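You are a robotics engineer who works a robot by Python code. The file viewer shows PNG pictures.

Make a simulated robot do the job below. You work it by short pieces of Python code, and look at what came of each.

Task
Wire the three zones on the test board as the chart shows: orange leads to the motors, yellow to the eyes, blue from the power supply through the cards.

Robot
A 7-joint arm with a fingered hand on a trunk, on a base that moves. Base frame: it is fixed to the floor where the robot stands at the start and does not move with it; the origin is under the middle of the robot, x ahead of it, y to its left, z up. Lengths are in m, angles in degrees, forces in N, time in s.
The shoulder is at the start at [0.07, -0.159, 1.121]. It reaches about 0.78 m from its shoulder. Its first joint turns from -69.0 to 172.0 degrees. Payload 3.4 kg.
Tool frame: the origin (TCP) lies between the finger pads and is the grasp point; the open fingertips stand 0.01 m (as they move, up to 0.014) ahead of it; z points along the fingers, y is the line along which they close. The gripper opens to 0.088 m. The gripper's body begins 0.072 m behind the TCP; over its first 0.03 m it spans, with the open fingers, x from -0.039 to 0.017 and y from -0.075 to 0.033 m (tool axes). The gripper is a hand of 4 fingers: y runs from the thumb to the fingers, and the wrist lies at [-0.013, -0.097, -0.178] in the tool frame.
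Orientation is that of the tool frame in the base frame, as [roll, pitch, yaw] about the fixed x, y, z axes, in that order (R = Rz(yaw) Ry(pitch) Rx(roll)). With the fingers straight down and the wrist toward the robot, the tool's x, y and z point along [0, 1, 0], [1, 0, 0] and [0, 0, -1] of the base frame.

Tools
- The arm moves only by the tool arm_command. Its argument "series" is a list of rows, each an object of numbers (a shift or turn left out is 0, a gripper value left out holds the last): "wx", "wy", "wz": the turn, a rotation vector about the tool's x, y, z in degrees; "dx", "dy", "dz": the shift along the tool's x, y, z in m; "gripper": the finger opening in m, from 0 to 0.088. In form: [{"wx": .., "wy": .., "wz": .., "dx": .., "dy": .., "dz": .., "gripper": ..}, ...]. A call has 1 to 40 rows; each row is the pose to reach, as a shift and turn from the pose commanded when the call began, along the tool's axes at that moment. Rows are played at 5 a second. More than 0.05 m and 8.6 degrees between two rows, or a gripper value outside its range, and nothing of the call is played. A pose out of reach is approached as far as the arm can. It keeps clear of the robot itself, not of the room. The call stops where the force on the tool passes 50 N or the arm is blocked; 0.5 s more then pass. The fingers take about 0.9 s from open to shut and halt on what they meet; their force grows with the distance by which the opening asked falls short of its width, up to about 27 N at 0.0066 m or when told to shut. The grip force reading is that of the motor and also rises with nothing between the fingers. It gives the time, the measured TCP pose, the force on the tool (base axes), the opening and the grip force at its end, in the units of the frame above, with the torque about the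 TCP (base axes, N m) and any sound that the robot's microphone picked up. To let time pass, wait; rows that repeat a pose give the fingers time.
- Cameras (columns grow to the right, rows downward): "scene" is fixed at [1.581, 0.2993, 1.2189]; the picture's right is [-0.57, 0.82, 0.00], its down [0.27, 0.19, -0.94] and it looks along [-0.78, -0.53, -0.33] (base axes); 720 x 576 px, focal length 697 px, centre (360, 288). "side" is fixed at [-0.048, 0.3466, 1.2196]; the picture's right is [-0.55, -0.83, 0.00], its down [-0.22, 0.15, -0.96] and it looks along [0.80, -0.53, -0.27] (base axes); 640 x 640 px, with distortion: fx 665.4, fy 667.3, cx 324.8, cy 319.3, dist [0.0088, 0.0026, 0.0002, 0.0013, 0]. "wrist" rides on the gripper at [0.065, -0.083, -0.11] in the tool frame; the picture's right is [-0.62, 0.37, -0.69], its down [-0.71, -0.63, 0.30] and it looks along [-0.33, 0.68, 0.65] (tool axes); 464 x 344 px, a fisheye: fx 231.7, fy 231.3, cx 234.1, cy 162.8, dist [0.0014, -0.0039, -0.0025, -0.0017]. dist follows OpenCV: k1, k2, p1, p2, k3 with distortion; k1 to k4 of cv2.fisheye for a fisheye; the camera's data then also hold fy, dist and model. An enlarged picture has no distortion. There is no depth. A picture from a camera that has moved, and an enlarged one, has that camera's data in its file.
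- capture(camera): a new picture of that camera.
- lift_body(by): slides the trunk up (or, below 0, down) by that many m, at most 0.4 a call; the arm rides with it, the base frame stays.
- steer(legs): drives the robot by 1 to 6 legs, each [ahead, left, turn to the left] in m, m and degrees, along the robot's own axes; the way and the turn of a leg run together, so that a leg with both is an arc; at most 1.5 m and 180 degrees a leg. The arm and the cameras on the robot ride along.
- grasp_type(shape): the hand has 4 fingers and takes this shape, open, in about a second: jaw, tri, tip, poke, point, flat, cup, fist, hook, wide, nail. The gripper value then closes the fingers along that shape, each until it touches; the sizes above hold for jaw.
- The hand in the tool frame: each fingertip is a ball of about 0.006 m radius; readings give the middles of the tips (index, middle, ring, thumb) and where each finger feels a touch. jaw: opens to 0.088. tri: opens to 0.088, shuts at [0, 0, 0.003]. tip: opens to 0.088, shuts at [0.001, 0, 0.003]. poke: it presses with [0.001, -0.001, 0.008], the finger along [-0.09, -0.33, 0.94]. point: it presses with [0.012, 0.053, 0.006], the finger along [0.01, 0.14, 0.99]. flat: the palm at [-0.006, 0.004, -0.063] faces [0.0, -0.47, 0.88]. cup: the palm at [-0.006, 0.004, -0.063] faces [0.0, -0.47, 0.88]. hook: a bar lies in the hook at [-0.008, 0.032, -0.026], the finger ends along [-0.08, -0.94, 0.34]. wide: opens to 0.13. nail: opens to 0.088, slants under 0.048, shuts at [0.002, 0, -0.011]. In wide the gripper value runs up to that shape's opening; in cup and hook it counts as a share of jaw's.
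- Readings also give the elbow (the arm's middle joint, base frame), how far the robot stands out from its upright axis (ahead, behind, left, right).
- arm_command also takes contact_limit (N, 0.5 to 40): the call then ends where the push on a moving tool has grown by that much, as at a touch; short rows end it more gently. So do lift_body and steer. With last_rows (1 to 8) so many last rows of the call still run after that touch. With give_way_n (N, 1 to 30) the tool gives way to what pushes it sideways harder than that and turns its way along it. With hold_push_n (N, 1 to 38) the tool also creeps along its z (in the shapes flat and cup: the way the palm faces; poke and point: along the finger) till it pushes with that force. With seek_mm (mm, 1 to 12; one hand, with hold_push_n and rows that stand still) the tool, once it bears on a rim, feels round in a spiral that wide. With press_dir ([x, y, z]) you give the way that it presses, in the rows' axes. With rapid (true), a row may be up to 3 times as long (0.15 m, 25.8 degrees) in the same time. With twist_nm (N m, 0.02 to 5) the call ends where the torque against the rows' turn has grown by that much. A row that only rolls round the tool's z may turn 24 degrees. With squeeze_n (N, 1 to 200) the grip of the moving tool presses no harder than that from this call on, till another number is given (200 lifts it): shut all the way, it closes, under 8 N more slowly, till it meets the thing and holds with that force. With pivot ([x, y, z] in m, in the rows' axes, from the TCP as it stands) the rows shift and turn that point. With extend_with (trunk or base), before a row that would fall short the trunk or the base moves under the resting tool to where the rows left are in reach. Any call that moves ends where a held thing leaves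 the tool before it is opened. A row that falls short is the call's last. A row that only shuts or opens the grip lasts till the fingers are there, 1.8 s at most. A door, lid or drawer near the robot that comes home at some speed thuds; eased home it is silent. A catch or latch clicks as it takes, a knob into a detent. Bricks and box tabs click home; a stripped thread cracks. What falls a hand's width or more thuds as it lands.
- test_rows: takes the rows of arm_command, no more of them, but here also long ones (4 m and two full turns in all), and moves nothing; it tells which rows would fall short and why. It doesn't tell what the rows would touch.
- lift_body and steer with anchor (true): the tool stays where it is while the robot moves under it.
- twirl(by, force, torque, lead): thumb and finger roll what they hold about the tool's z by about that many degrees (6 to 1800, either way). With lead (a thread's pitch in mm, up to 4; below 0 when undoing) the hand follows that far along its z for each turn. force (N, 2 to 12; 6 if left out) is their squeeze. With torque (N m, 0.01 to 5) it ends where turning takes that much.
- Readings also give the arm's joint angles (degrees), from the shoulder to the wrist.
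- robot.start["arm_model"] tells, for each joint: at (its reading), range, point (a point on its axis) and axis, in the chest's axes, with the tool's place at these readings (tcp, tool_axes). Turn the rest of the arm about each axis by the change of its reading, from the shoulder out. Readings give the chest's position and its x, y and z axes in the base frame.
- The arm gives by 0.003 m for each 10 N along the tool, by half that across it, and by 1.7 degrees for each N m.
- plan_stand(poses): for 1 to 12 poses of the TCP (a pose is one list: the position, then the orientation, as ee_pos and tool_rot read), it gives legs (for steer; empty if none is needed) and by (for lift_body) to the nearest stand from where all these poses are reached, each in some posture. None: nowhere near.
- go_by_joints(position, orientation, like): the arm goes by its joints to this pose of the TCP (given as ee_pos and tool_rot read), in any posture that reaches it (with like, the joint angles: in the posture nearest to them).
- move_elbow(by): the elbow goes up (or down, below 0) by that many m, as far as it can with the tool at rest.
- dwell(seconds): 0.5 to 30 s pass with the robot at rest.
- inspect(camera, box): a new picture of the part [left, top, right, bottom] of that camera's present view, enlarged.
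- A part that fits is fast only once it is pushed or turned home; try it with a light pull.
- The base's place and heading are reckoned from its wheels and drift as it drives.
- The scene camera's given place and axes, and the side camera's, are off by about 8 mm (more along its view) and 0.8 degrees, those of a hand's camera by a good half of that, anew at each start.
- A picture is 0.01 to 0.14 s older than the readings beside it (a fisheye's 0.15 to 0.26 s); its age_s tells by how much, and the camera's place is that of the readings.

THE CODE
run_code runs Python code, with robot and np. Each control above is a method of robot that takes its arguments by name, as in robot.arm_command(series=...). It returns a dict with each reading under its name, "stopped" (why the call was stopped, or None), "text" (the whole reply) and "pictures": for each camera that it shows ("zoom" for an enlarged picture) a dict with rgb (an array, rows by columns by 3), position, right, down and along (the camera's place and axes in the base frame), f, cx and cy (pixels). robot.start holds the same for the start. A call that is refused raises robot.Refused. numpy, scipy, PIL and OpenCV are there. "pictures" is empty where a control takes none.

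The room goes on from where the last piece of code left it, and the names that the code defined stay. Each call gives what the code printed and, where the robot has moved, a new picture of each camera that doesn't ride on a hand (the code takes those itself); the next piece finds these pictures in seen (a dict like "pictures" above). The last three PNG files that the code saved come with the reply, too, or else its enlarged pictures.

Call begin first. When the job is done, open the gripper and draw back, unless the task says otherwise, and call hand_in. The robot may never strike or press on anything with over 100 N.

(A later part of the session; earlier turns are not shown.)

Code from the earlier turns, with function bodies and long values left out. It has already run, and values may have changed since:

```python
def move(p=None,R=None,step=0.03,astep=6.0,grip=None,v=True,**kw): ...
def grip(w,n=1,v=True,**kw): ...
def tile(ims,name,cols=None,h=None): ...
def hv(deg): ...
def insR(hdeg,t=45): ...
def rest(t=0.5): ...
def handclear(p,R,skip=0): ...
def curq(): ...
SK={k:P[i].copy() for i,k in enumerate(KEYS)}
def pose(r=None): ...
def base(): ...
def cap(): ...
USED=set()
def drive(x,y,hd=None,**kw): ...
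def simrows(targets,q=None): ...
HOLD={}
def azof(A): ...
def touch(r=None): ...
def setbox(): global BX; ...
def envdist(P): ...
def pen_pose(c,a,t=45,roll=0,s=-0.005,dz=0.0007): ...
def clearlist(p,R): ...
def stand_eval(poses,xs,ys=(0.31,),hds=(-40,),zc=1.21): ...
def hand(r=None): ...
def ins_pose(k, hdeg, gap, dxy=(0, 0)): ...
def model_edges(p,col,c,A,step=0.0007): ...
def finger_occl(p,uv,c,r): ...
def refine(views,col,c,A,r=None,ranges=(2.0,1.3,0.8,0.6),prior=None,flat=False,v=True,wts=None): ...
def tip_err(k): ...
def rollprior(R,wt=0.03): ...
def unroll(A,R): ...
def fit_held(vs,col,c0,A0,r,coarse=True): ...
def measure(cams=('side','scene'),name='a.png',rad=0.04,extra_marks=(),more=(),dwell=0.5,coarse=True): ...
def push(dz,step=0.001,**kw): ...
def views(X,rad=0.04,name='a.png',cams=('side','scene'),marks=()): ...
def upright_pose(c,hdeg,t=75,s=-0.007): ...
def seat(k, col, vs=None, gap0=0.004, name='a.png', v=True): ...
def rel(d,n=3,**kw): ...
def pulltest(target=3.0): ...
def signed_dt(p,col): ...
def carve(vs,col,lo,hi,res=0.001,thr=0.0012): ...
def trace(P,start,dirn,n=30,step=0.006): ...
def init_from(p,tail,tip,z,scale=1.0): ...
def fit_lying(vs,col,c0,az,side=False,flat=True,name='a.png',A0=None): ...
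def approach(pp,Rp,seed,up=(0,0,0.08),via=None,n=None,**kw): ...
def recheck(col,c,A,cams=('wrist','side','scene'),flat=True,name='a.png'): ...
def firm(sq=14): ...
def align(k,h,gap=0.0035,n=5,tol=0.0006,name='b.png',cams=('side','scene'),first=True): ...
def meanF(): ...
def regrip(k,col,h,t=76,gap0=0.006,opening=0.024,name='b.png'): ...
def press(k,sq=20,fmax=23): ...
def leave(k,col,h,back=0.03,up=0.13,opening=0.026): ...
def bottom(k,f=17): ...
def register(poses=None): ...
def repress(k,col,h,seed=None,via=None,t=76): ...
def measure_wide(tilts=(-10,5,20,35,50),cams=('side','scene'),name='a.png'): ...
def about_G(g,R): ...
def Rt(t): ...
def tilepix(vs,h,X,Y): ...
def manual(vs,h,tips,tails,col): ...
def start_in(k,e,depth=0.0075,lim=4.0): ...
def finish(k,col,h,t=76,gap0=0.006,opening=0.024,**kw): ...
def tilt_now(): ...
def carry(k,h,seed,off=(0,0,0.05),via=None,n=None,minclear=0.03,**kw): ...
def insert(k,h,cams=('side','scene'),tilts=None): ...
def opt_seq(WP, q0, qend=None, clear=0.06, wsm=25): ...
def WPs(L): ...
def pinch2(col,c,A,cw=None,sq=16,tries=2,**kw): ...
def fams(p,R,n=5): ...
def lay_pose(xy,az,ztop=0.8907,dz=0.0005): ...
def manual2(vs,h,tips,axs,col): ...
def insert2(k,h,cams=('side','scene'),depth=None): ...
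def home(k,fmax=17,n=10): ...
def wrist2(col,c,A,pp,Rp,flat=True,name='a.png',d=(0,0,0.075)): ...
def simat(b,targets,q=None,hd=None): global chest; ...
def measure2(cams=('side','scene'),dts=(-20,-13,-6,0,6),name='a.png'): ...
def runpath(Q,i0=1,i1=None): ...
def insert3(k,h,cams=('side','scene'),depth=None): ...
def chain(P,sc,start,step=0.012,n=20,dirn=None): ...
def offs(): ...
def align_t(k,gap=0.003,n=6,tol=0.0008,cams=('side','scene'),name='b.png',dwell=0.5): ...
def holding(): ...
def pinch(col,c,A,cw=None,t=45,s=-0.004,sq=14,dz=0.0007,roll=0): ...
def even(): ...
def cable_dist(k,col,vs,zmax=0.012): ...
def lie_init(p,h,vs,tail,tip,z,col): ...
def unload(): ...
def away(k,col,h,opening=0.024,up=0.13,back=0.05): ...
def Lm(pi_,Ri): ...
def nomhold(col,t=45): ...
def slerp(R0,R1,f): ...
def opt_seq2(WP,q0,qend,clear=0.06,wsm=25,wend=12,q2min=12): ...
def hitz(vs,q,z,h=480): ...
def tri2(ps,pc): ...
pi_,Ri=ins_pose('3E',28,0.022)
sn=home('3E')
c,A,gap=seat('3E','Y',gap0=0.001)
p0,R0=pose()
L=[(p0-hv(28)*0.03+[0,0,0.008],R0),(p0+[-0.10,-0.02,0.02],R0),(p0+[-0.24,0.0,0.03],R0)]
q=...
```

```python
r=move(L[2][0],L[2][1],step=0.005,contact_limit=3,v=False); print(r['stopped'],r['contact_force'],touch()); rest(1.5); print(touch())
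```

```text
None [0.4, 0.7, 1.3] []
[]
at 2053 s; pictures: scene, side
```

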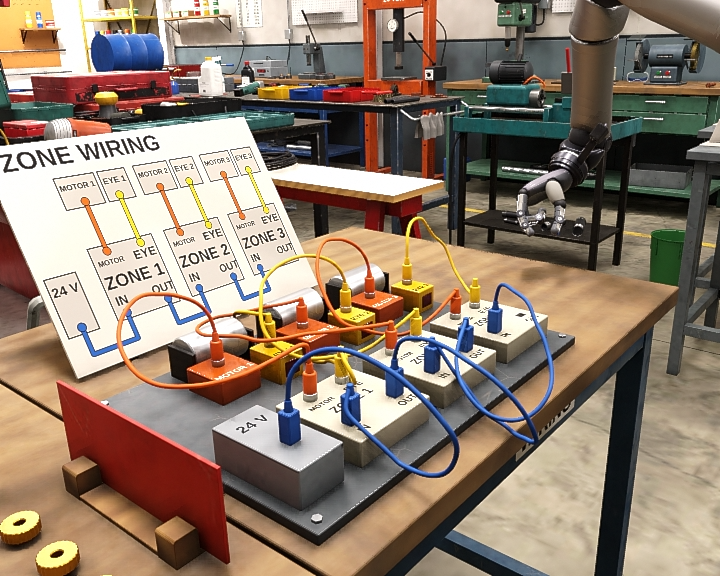

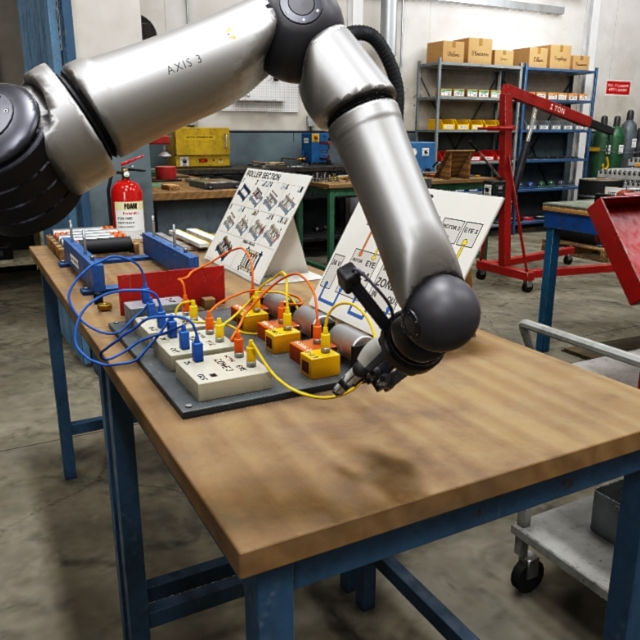

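```python
p0,R0=pose(); t_=(np.array([0.55,-0.16,1.12]),insR(28,55)); print(simrows([(p0+[-0.01,-0.02,0.08],R0),t_]))
move(p0+[-0.01,-0.02,0.08],R0,step=0.025,v=False); move(*t_,step=0.025,v=False); rest(2.0)
col={k:('B' if k=='PS' or 'IN' in k or 'OUT' in k else 'O' if 'M' in k else 'Y') for k in SK}
order=['PS','1IN','1OUT','2IN','2OUT','3IN','1M','M1','2M','M2','3M','M3','1E','E1','2E','E2','3E','E3']
ims=[]
for k in order:
    vs=views(SK[k]+[0,0,0.02],name=None)
    c,A,g=seat(k,col[k],vs=vs,gap0=0.001,name=None)
    ims.append(vs)
def crop(p):
    im=p['rgb']; H,Wd=im.shape[:2]; x=(Wd-H*0.62)/2; return im[:,int(x):int(x+H*0.62)]
for j,nm in enumerate(['a.png','b.png','c.png']):
    G6=ims[6*j:6*j+6]; tile([crop(v[0]) for v in G6]+[crop(v[1]) for v in G6],nm,cols=6,h=400)
```

```text
(array([ 144.2391,   28.2525,  -82.2311,   92.7973, -100.7997,   89.1958,   99.3989]), np.float64(25.760867089383822), np.float64(0.11209279131193907))
seat PS gap mm [0.1 0.2 0.3] lean [0.3 0.3] score 267
seat 1IN gap mm [-0.1 -0.  -0.1] lean [0.3 0.1] score 255
seat 1OUT gap mm [-0.4  0.1  0.3] lean [-0.8  0.3] score 239
seat 2IN gap mm [-0.2  0.1  0.4] lean [0.1 0.1] score 233
seat 2OUT gap mm [-0.  -0.   0.7] lean [-0.2  0.4] score 280
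seat 3IN gap mm [-0.5  0.3  0.6] lean [-1.4  0.5] score 270
seat 1M gap mm [-0.2  0.4 -0.3] lean [ 0.7 -0. ] score 239
seat M1 gap mm [-0.2 -0.1 -0.3] lean [-1.1 -0.1] score 215
seat 2M gap mm [-0.1 -0.  -0.3] lean [-1.2  0. ] score 240
seat M2 gap mm [-0.   0.3 -0.5] lean [0.  0.1] score 239
seat 3M gap mm [ 0.1  0.1 -0.4] lean [-0.1 -0.9] score 274
seat M3 gap mm [ 0.   0.2 -0.5] lean [-0.1  0.7] score 264
seat 1E gap mm [-0.4  0.1 -0.5] lean [-0.6 -0.2] score 229
seat E1 gap mm [-0.3 -0.2 -0.5] lean [0.1 0.1] score 237
seat 2E gap mm [-0.2 -0.1 -0.5] lean [ 0.1 -0.2] score 286
seat E2 gap mm [-0.1 -0.  -0.4] lean [-0.   0.2] score 276
seat 3E gap mm [-0.2 -0.1 -0.4] lean [-0.4  0.7] score 273
seat E3 gap mm [ 0.2  0.  -0.5] lean [0.7 0.5] score 238
at 2058 s; pictures: scene, side, a.png, b.png, c.png
```

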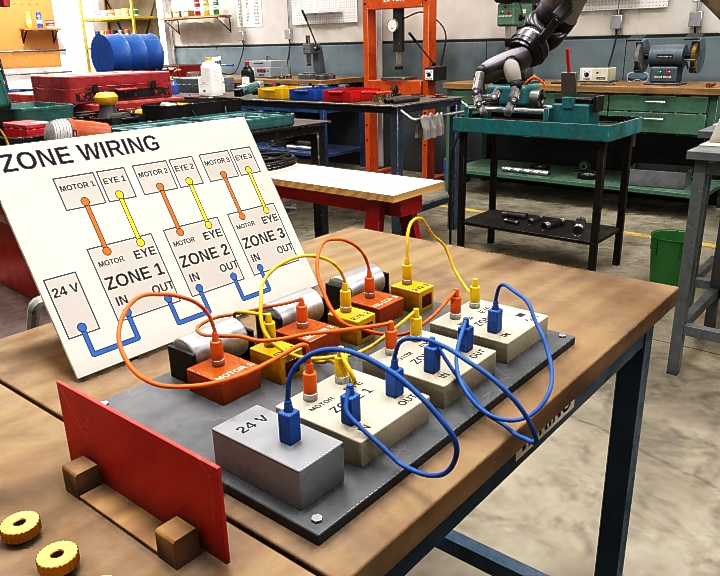

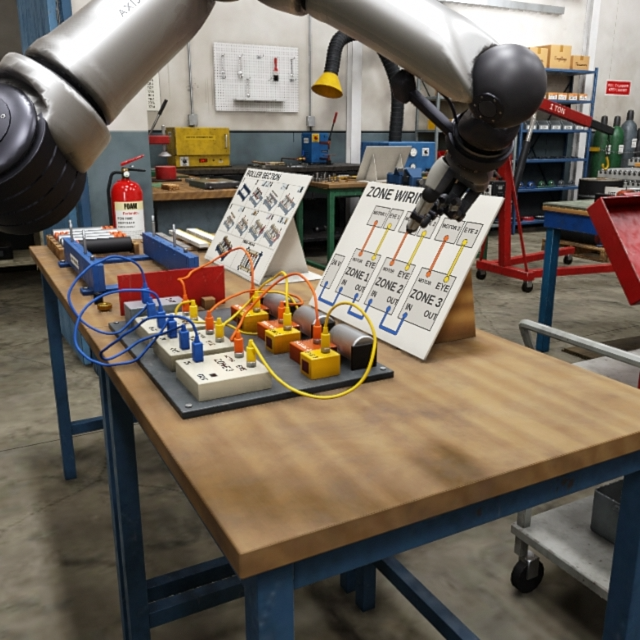

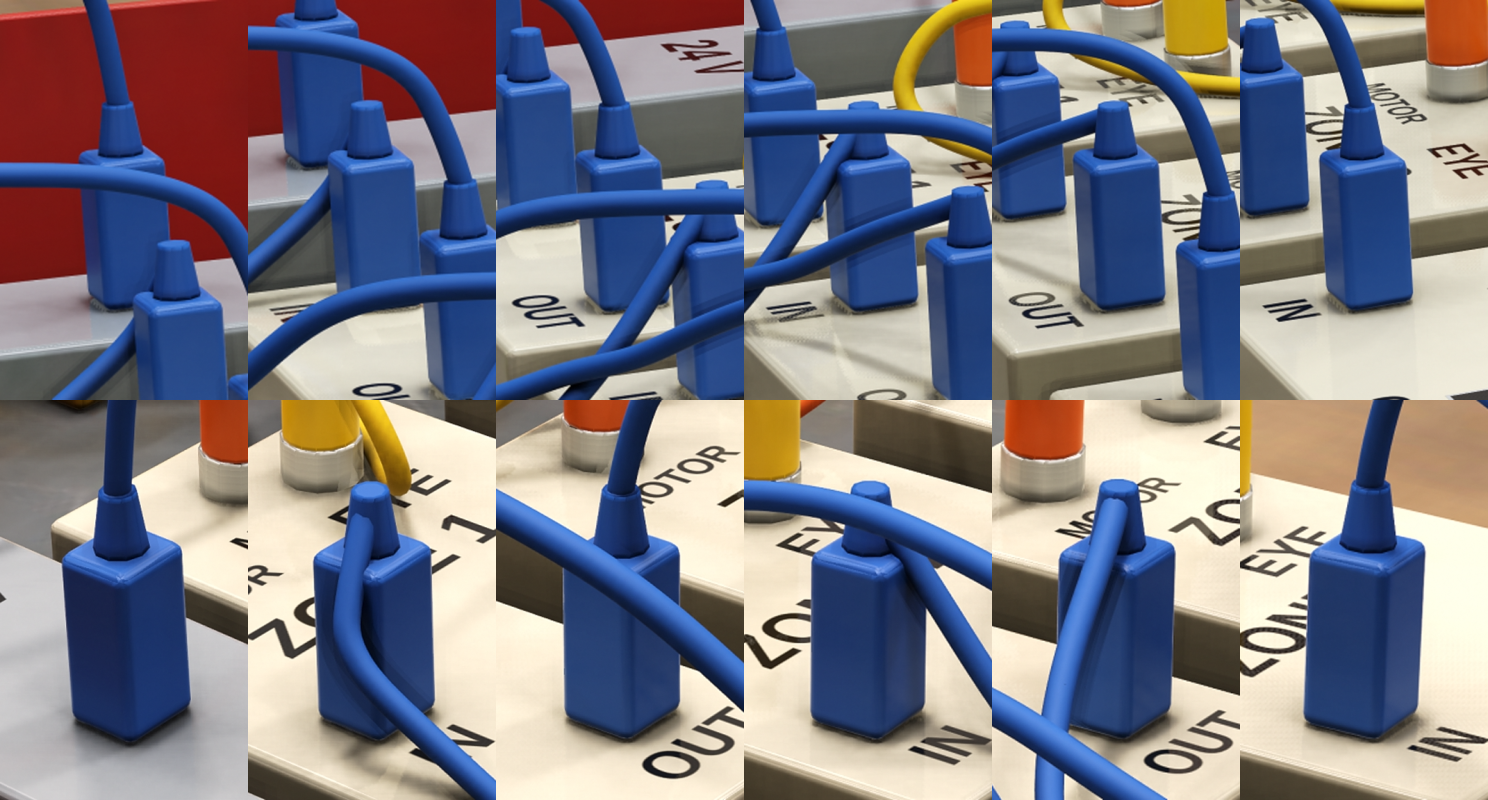

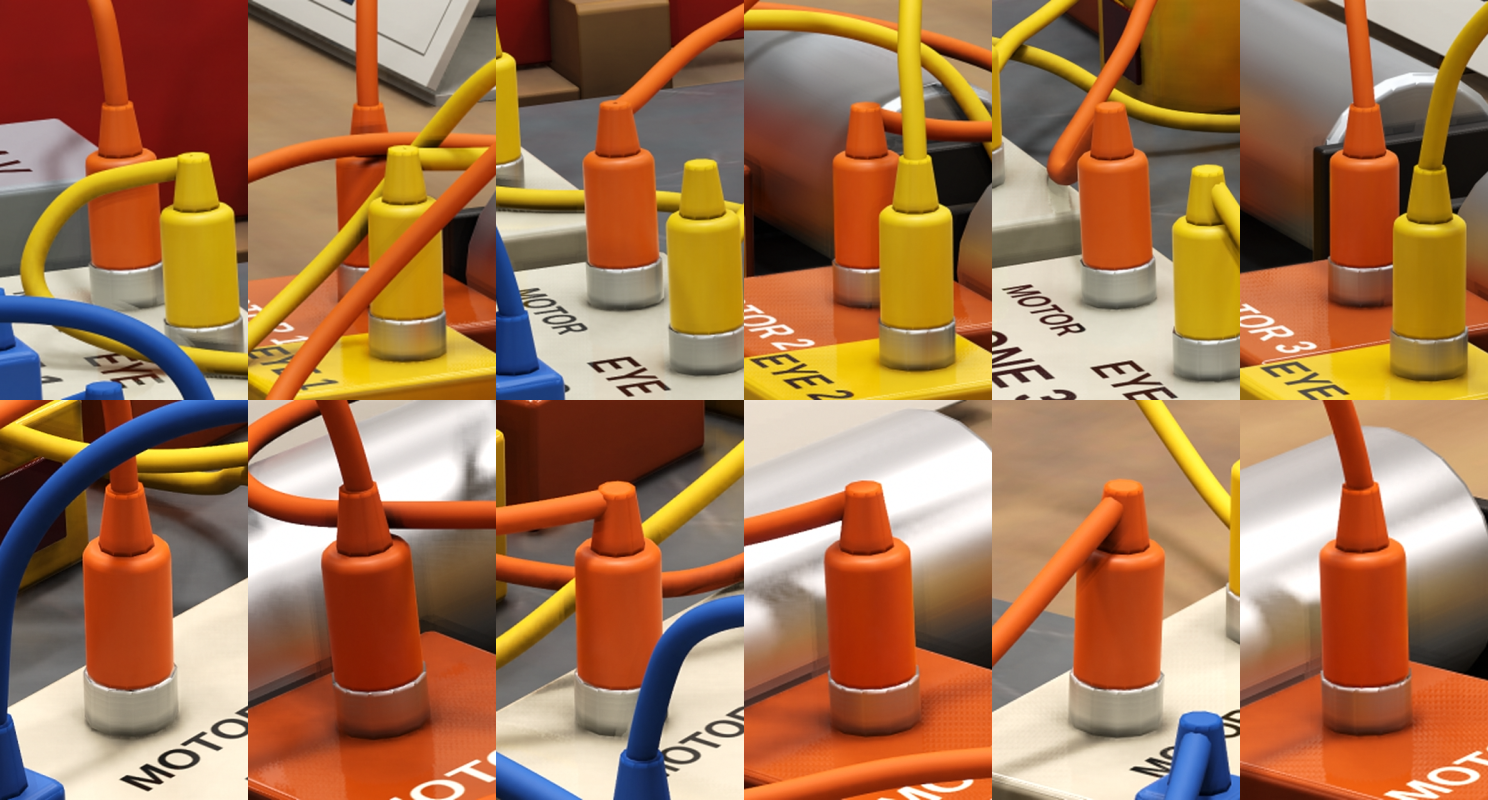

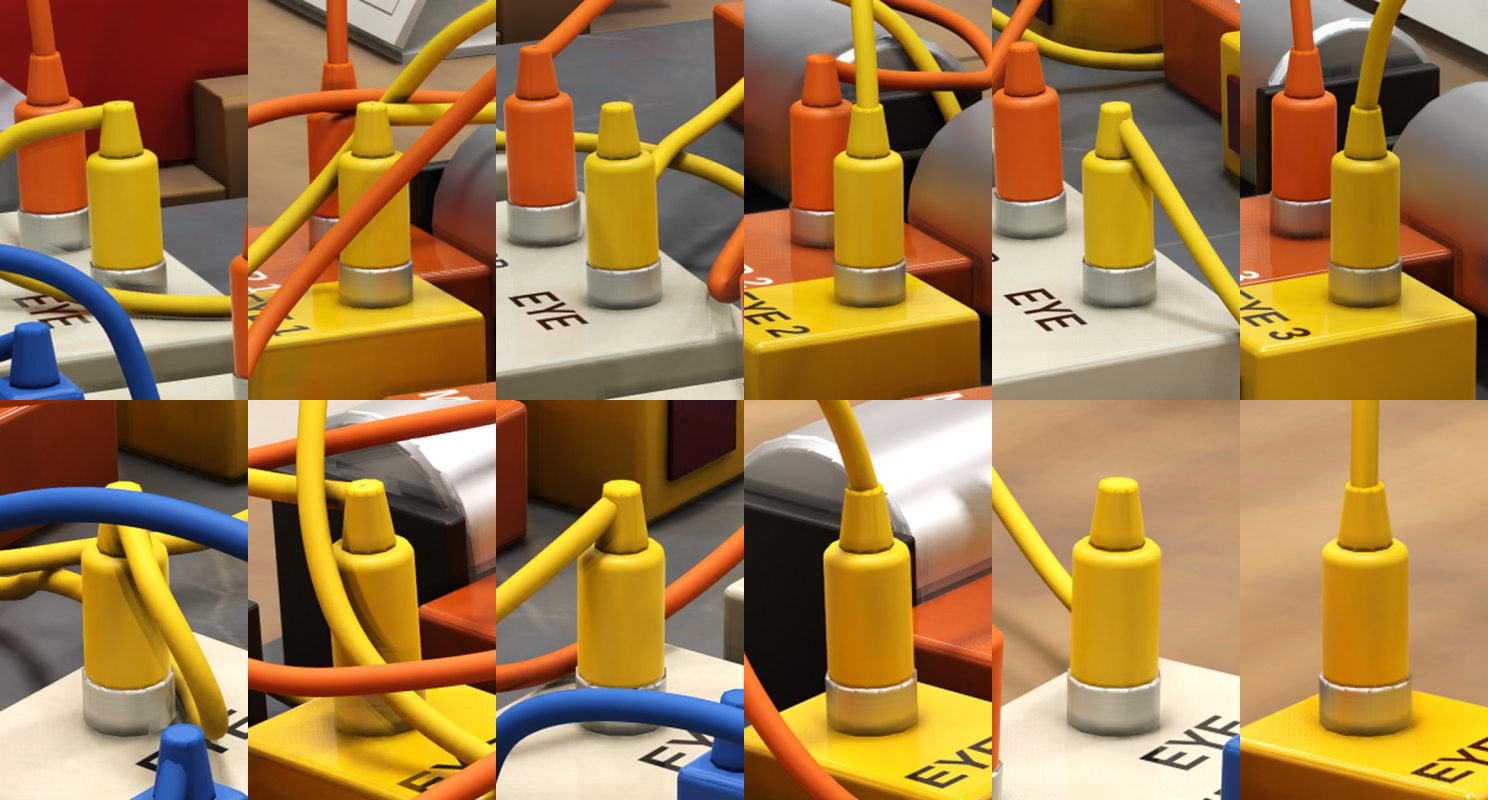

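```python
grip(0.06,n=4,v=False)
r=drive(base()[0]-0.02,base()[1]+0.2); rest(3.0)
S0=robot.start['pictures']
sc=robot.capture(camera='scene')['pictures']['scene']; sd=robot.capture(camera='side')['pictures']['side']
tile([S0['scene'],sc],'a.png',h=576); tile([S0['side'],sd],'b.png',h=640)
z=robot.inspect(camera='scene',box=[0,110,570,540])['pictures']['zoom']; tile([z],'c.png',h=z['rgb'].shape[0])
print(pose()[0],touch())
```

```text
t=2061.8 pos [0.5266, 0.048, 1.1216] rot [179.5, -34.9, 28.7] F [0.0, -0.5, -0.2] T [-0.01, 0.01, -0.02] w 0.0586 gf 0.1 stop None
base [  0.6324   0.6287 -39.8946]
[0.5313 0.0437 1.1199] []
at 2065 s; pictures: scene, side, a.png, b.png, c.png
```

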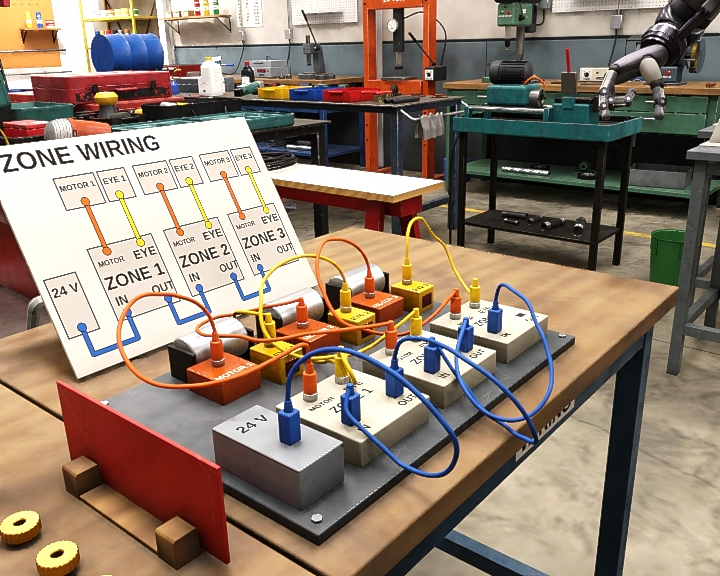

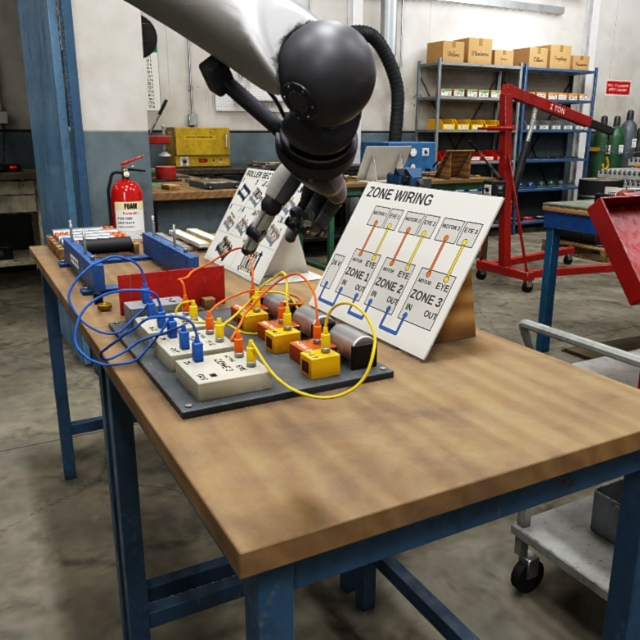

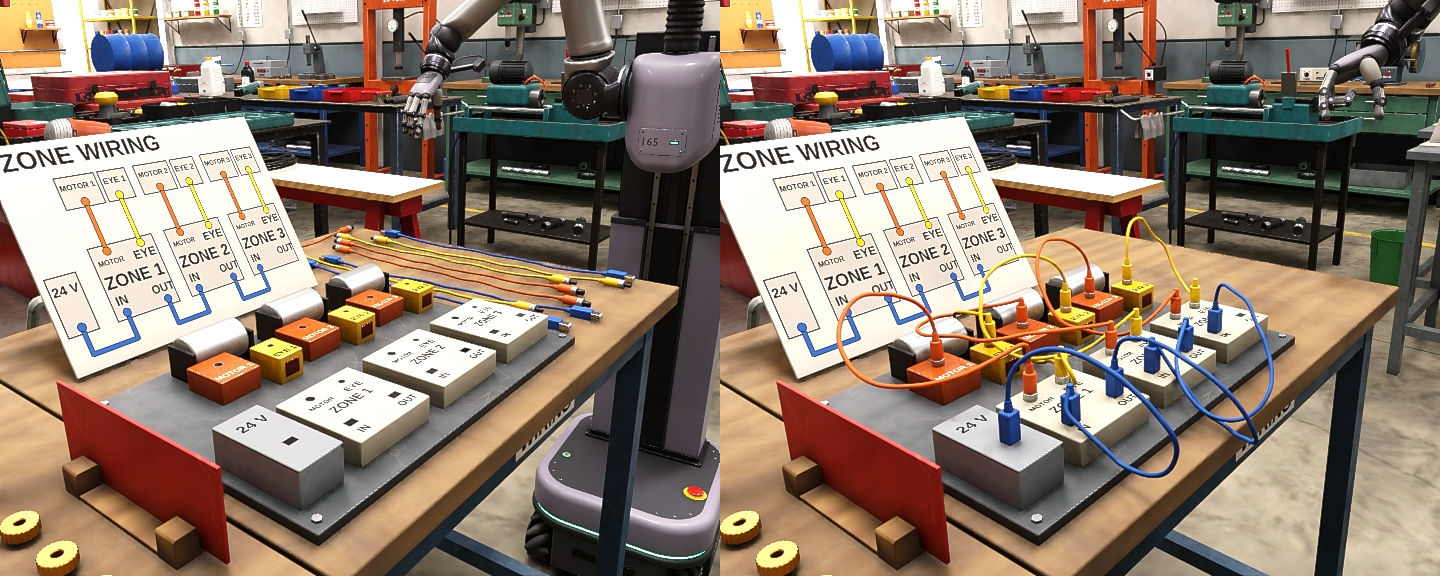

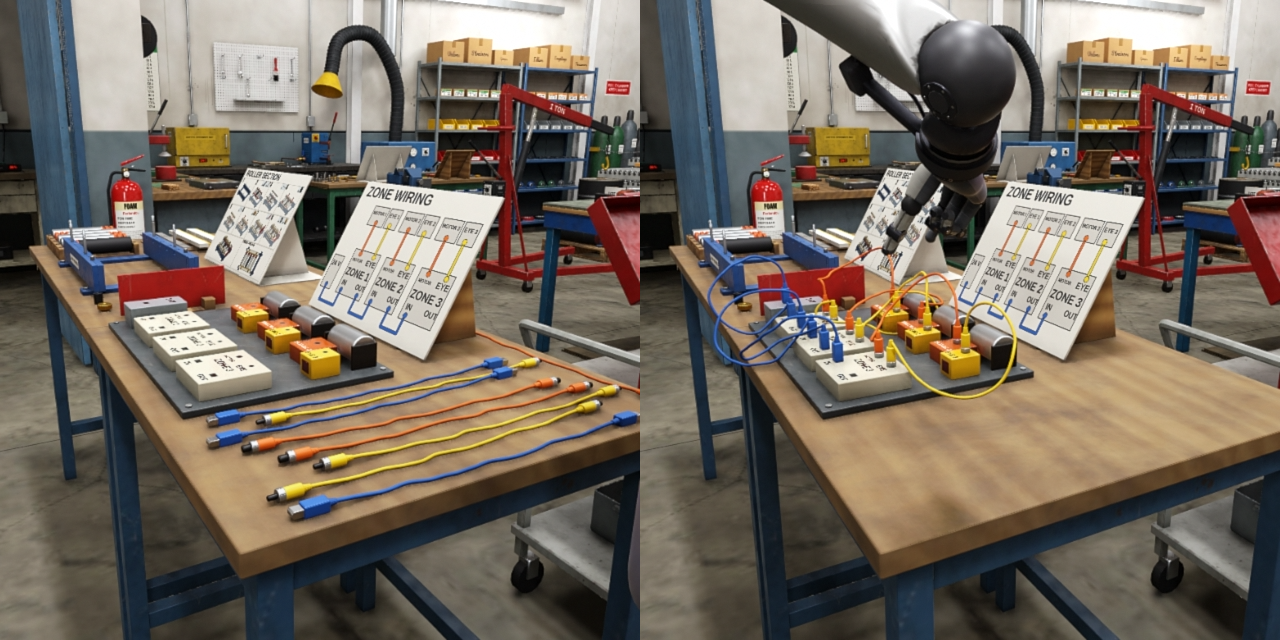

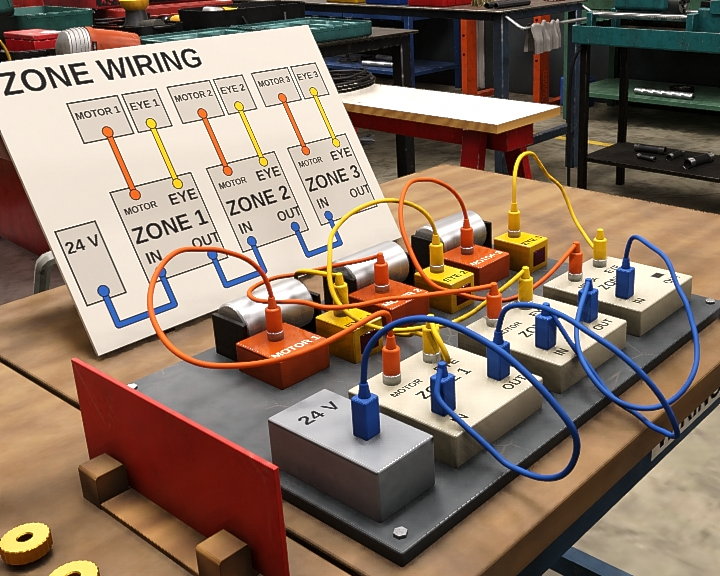

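```python
from PIL import Image
for c in ["scene","side"]:
    r = robot.capture(camera=c)
    Image.fromarray(np.asarray(r["pictures"][c]["rgb"]).astype(np.uint8)).save(f"/tmp/final_{c}.png")
print(r["text"][:1500])
```

```text
taken
at 2065 s; pictures: final_scene.png, final_side.png
```

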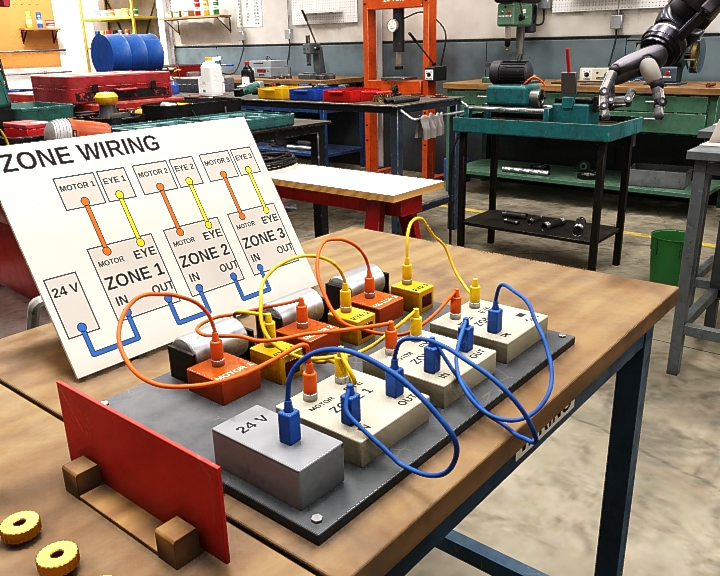

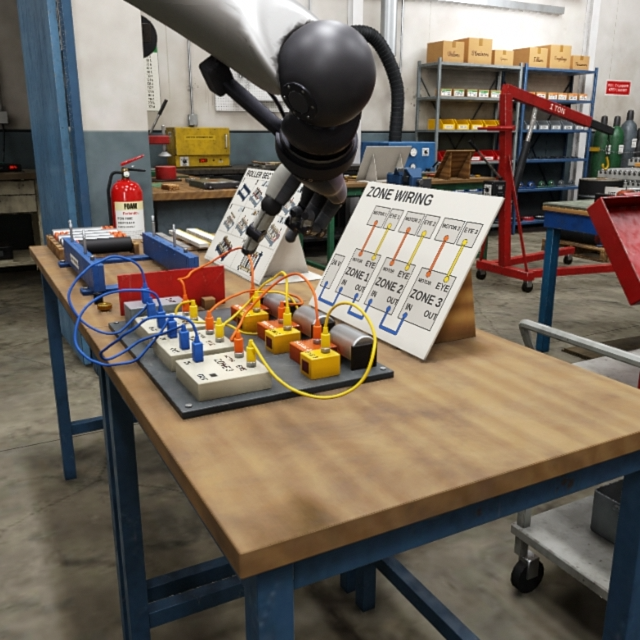

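Request:
hand_in()

```text
Handed in.
```

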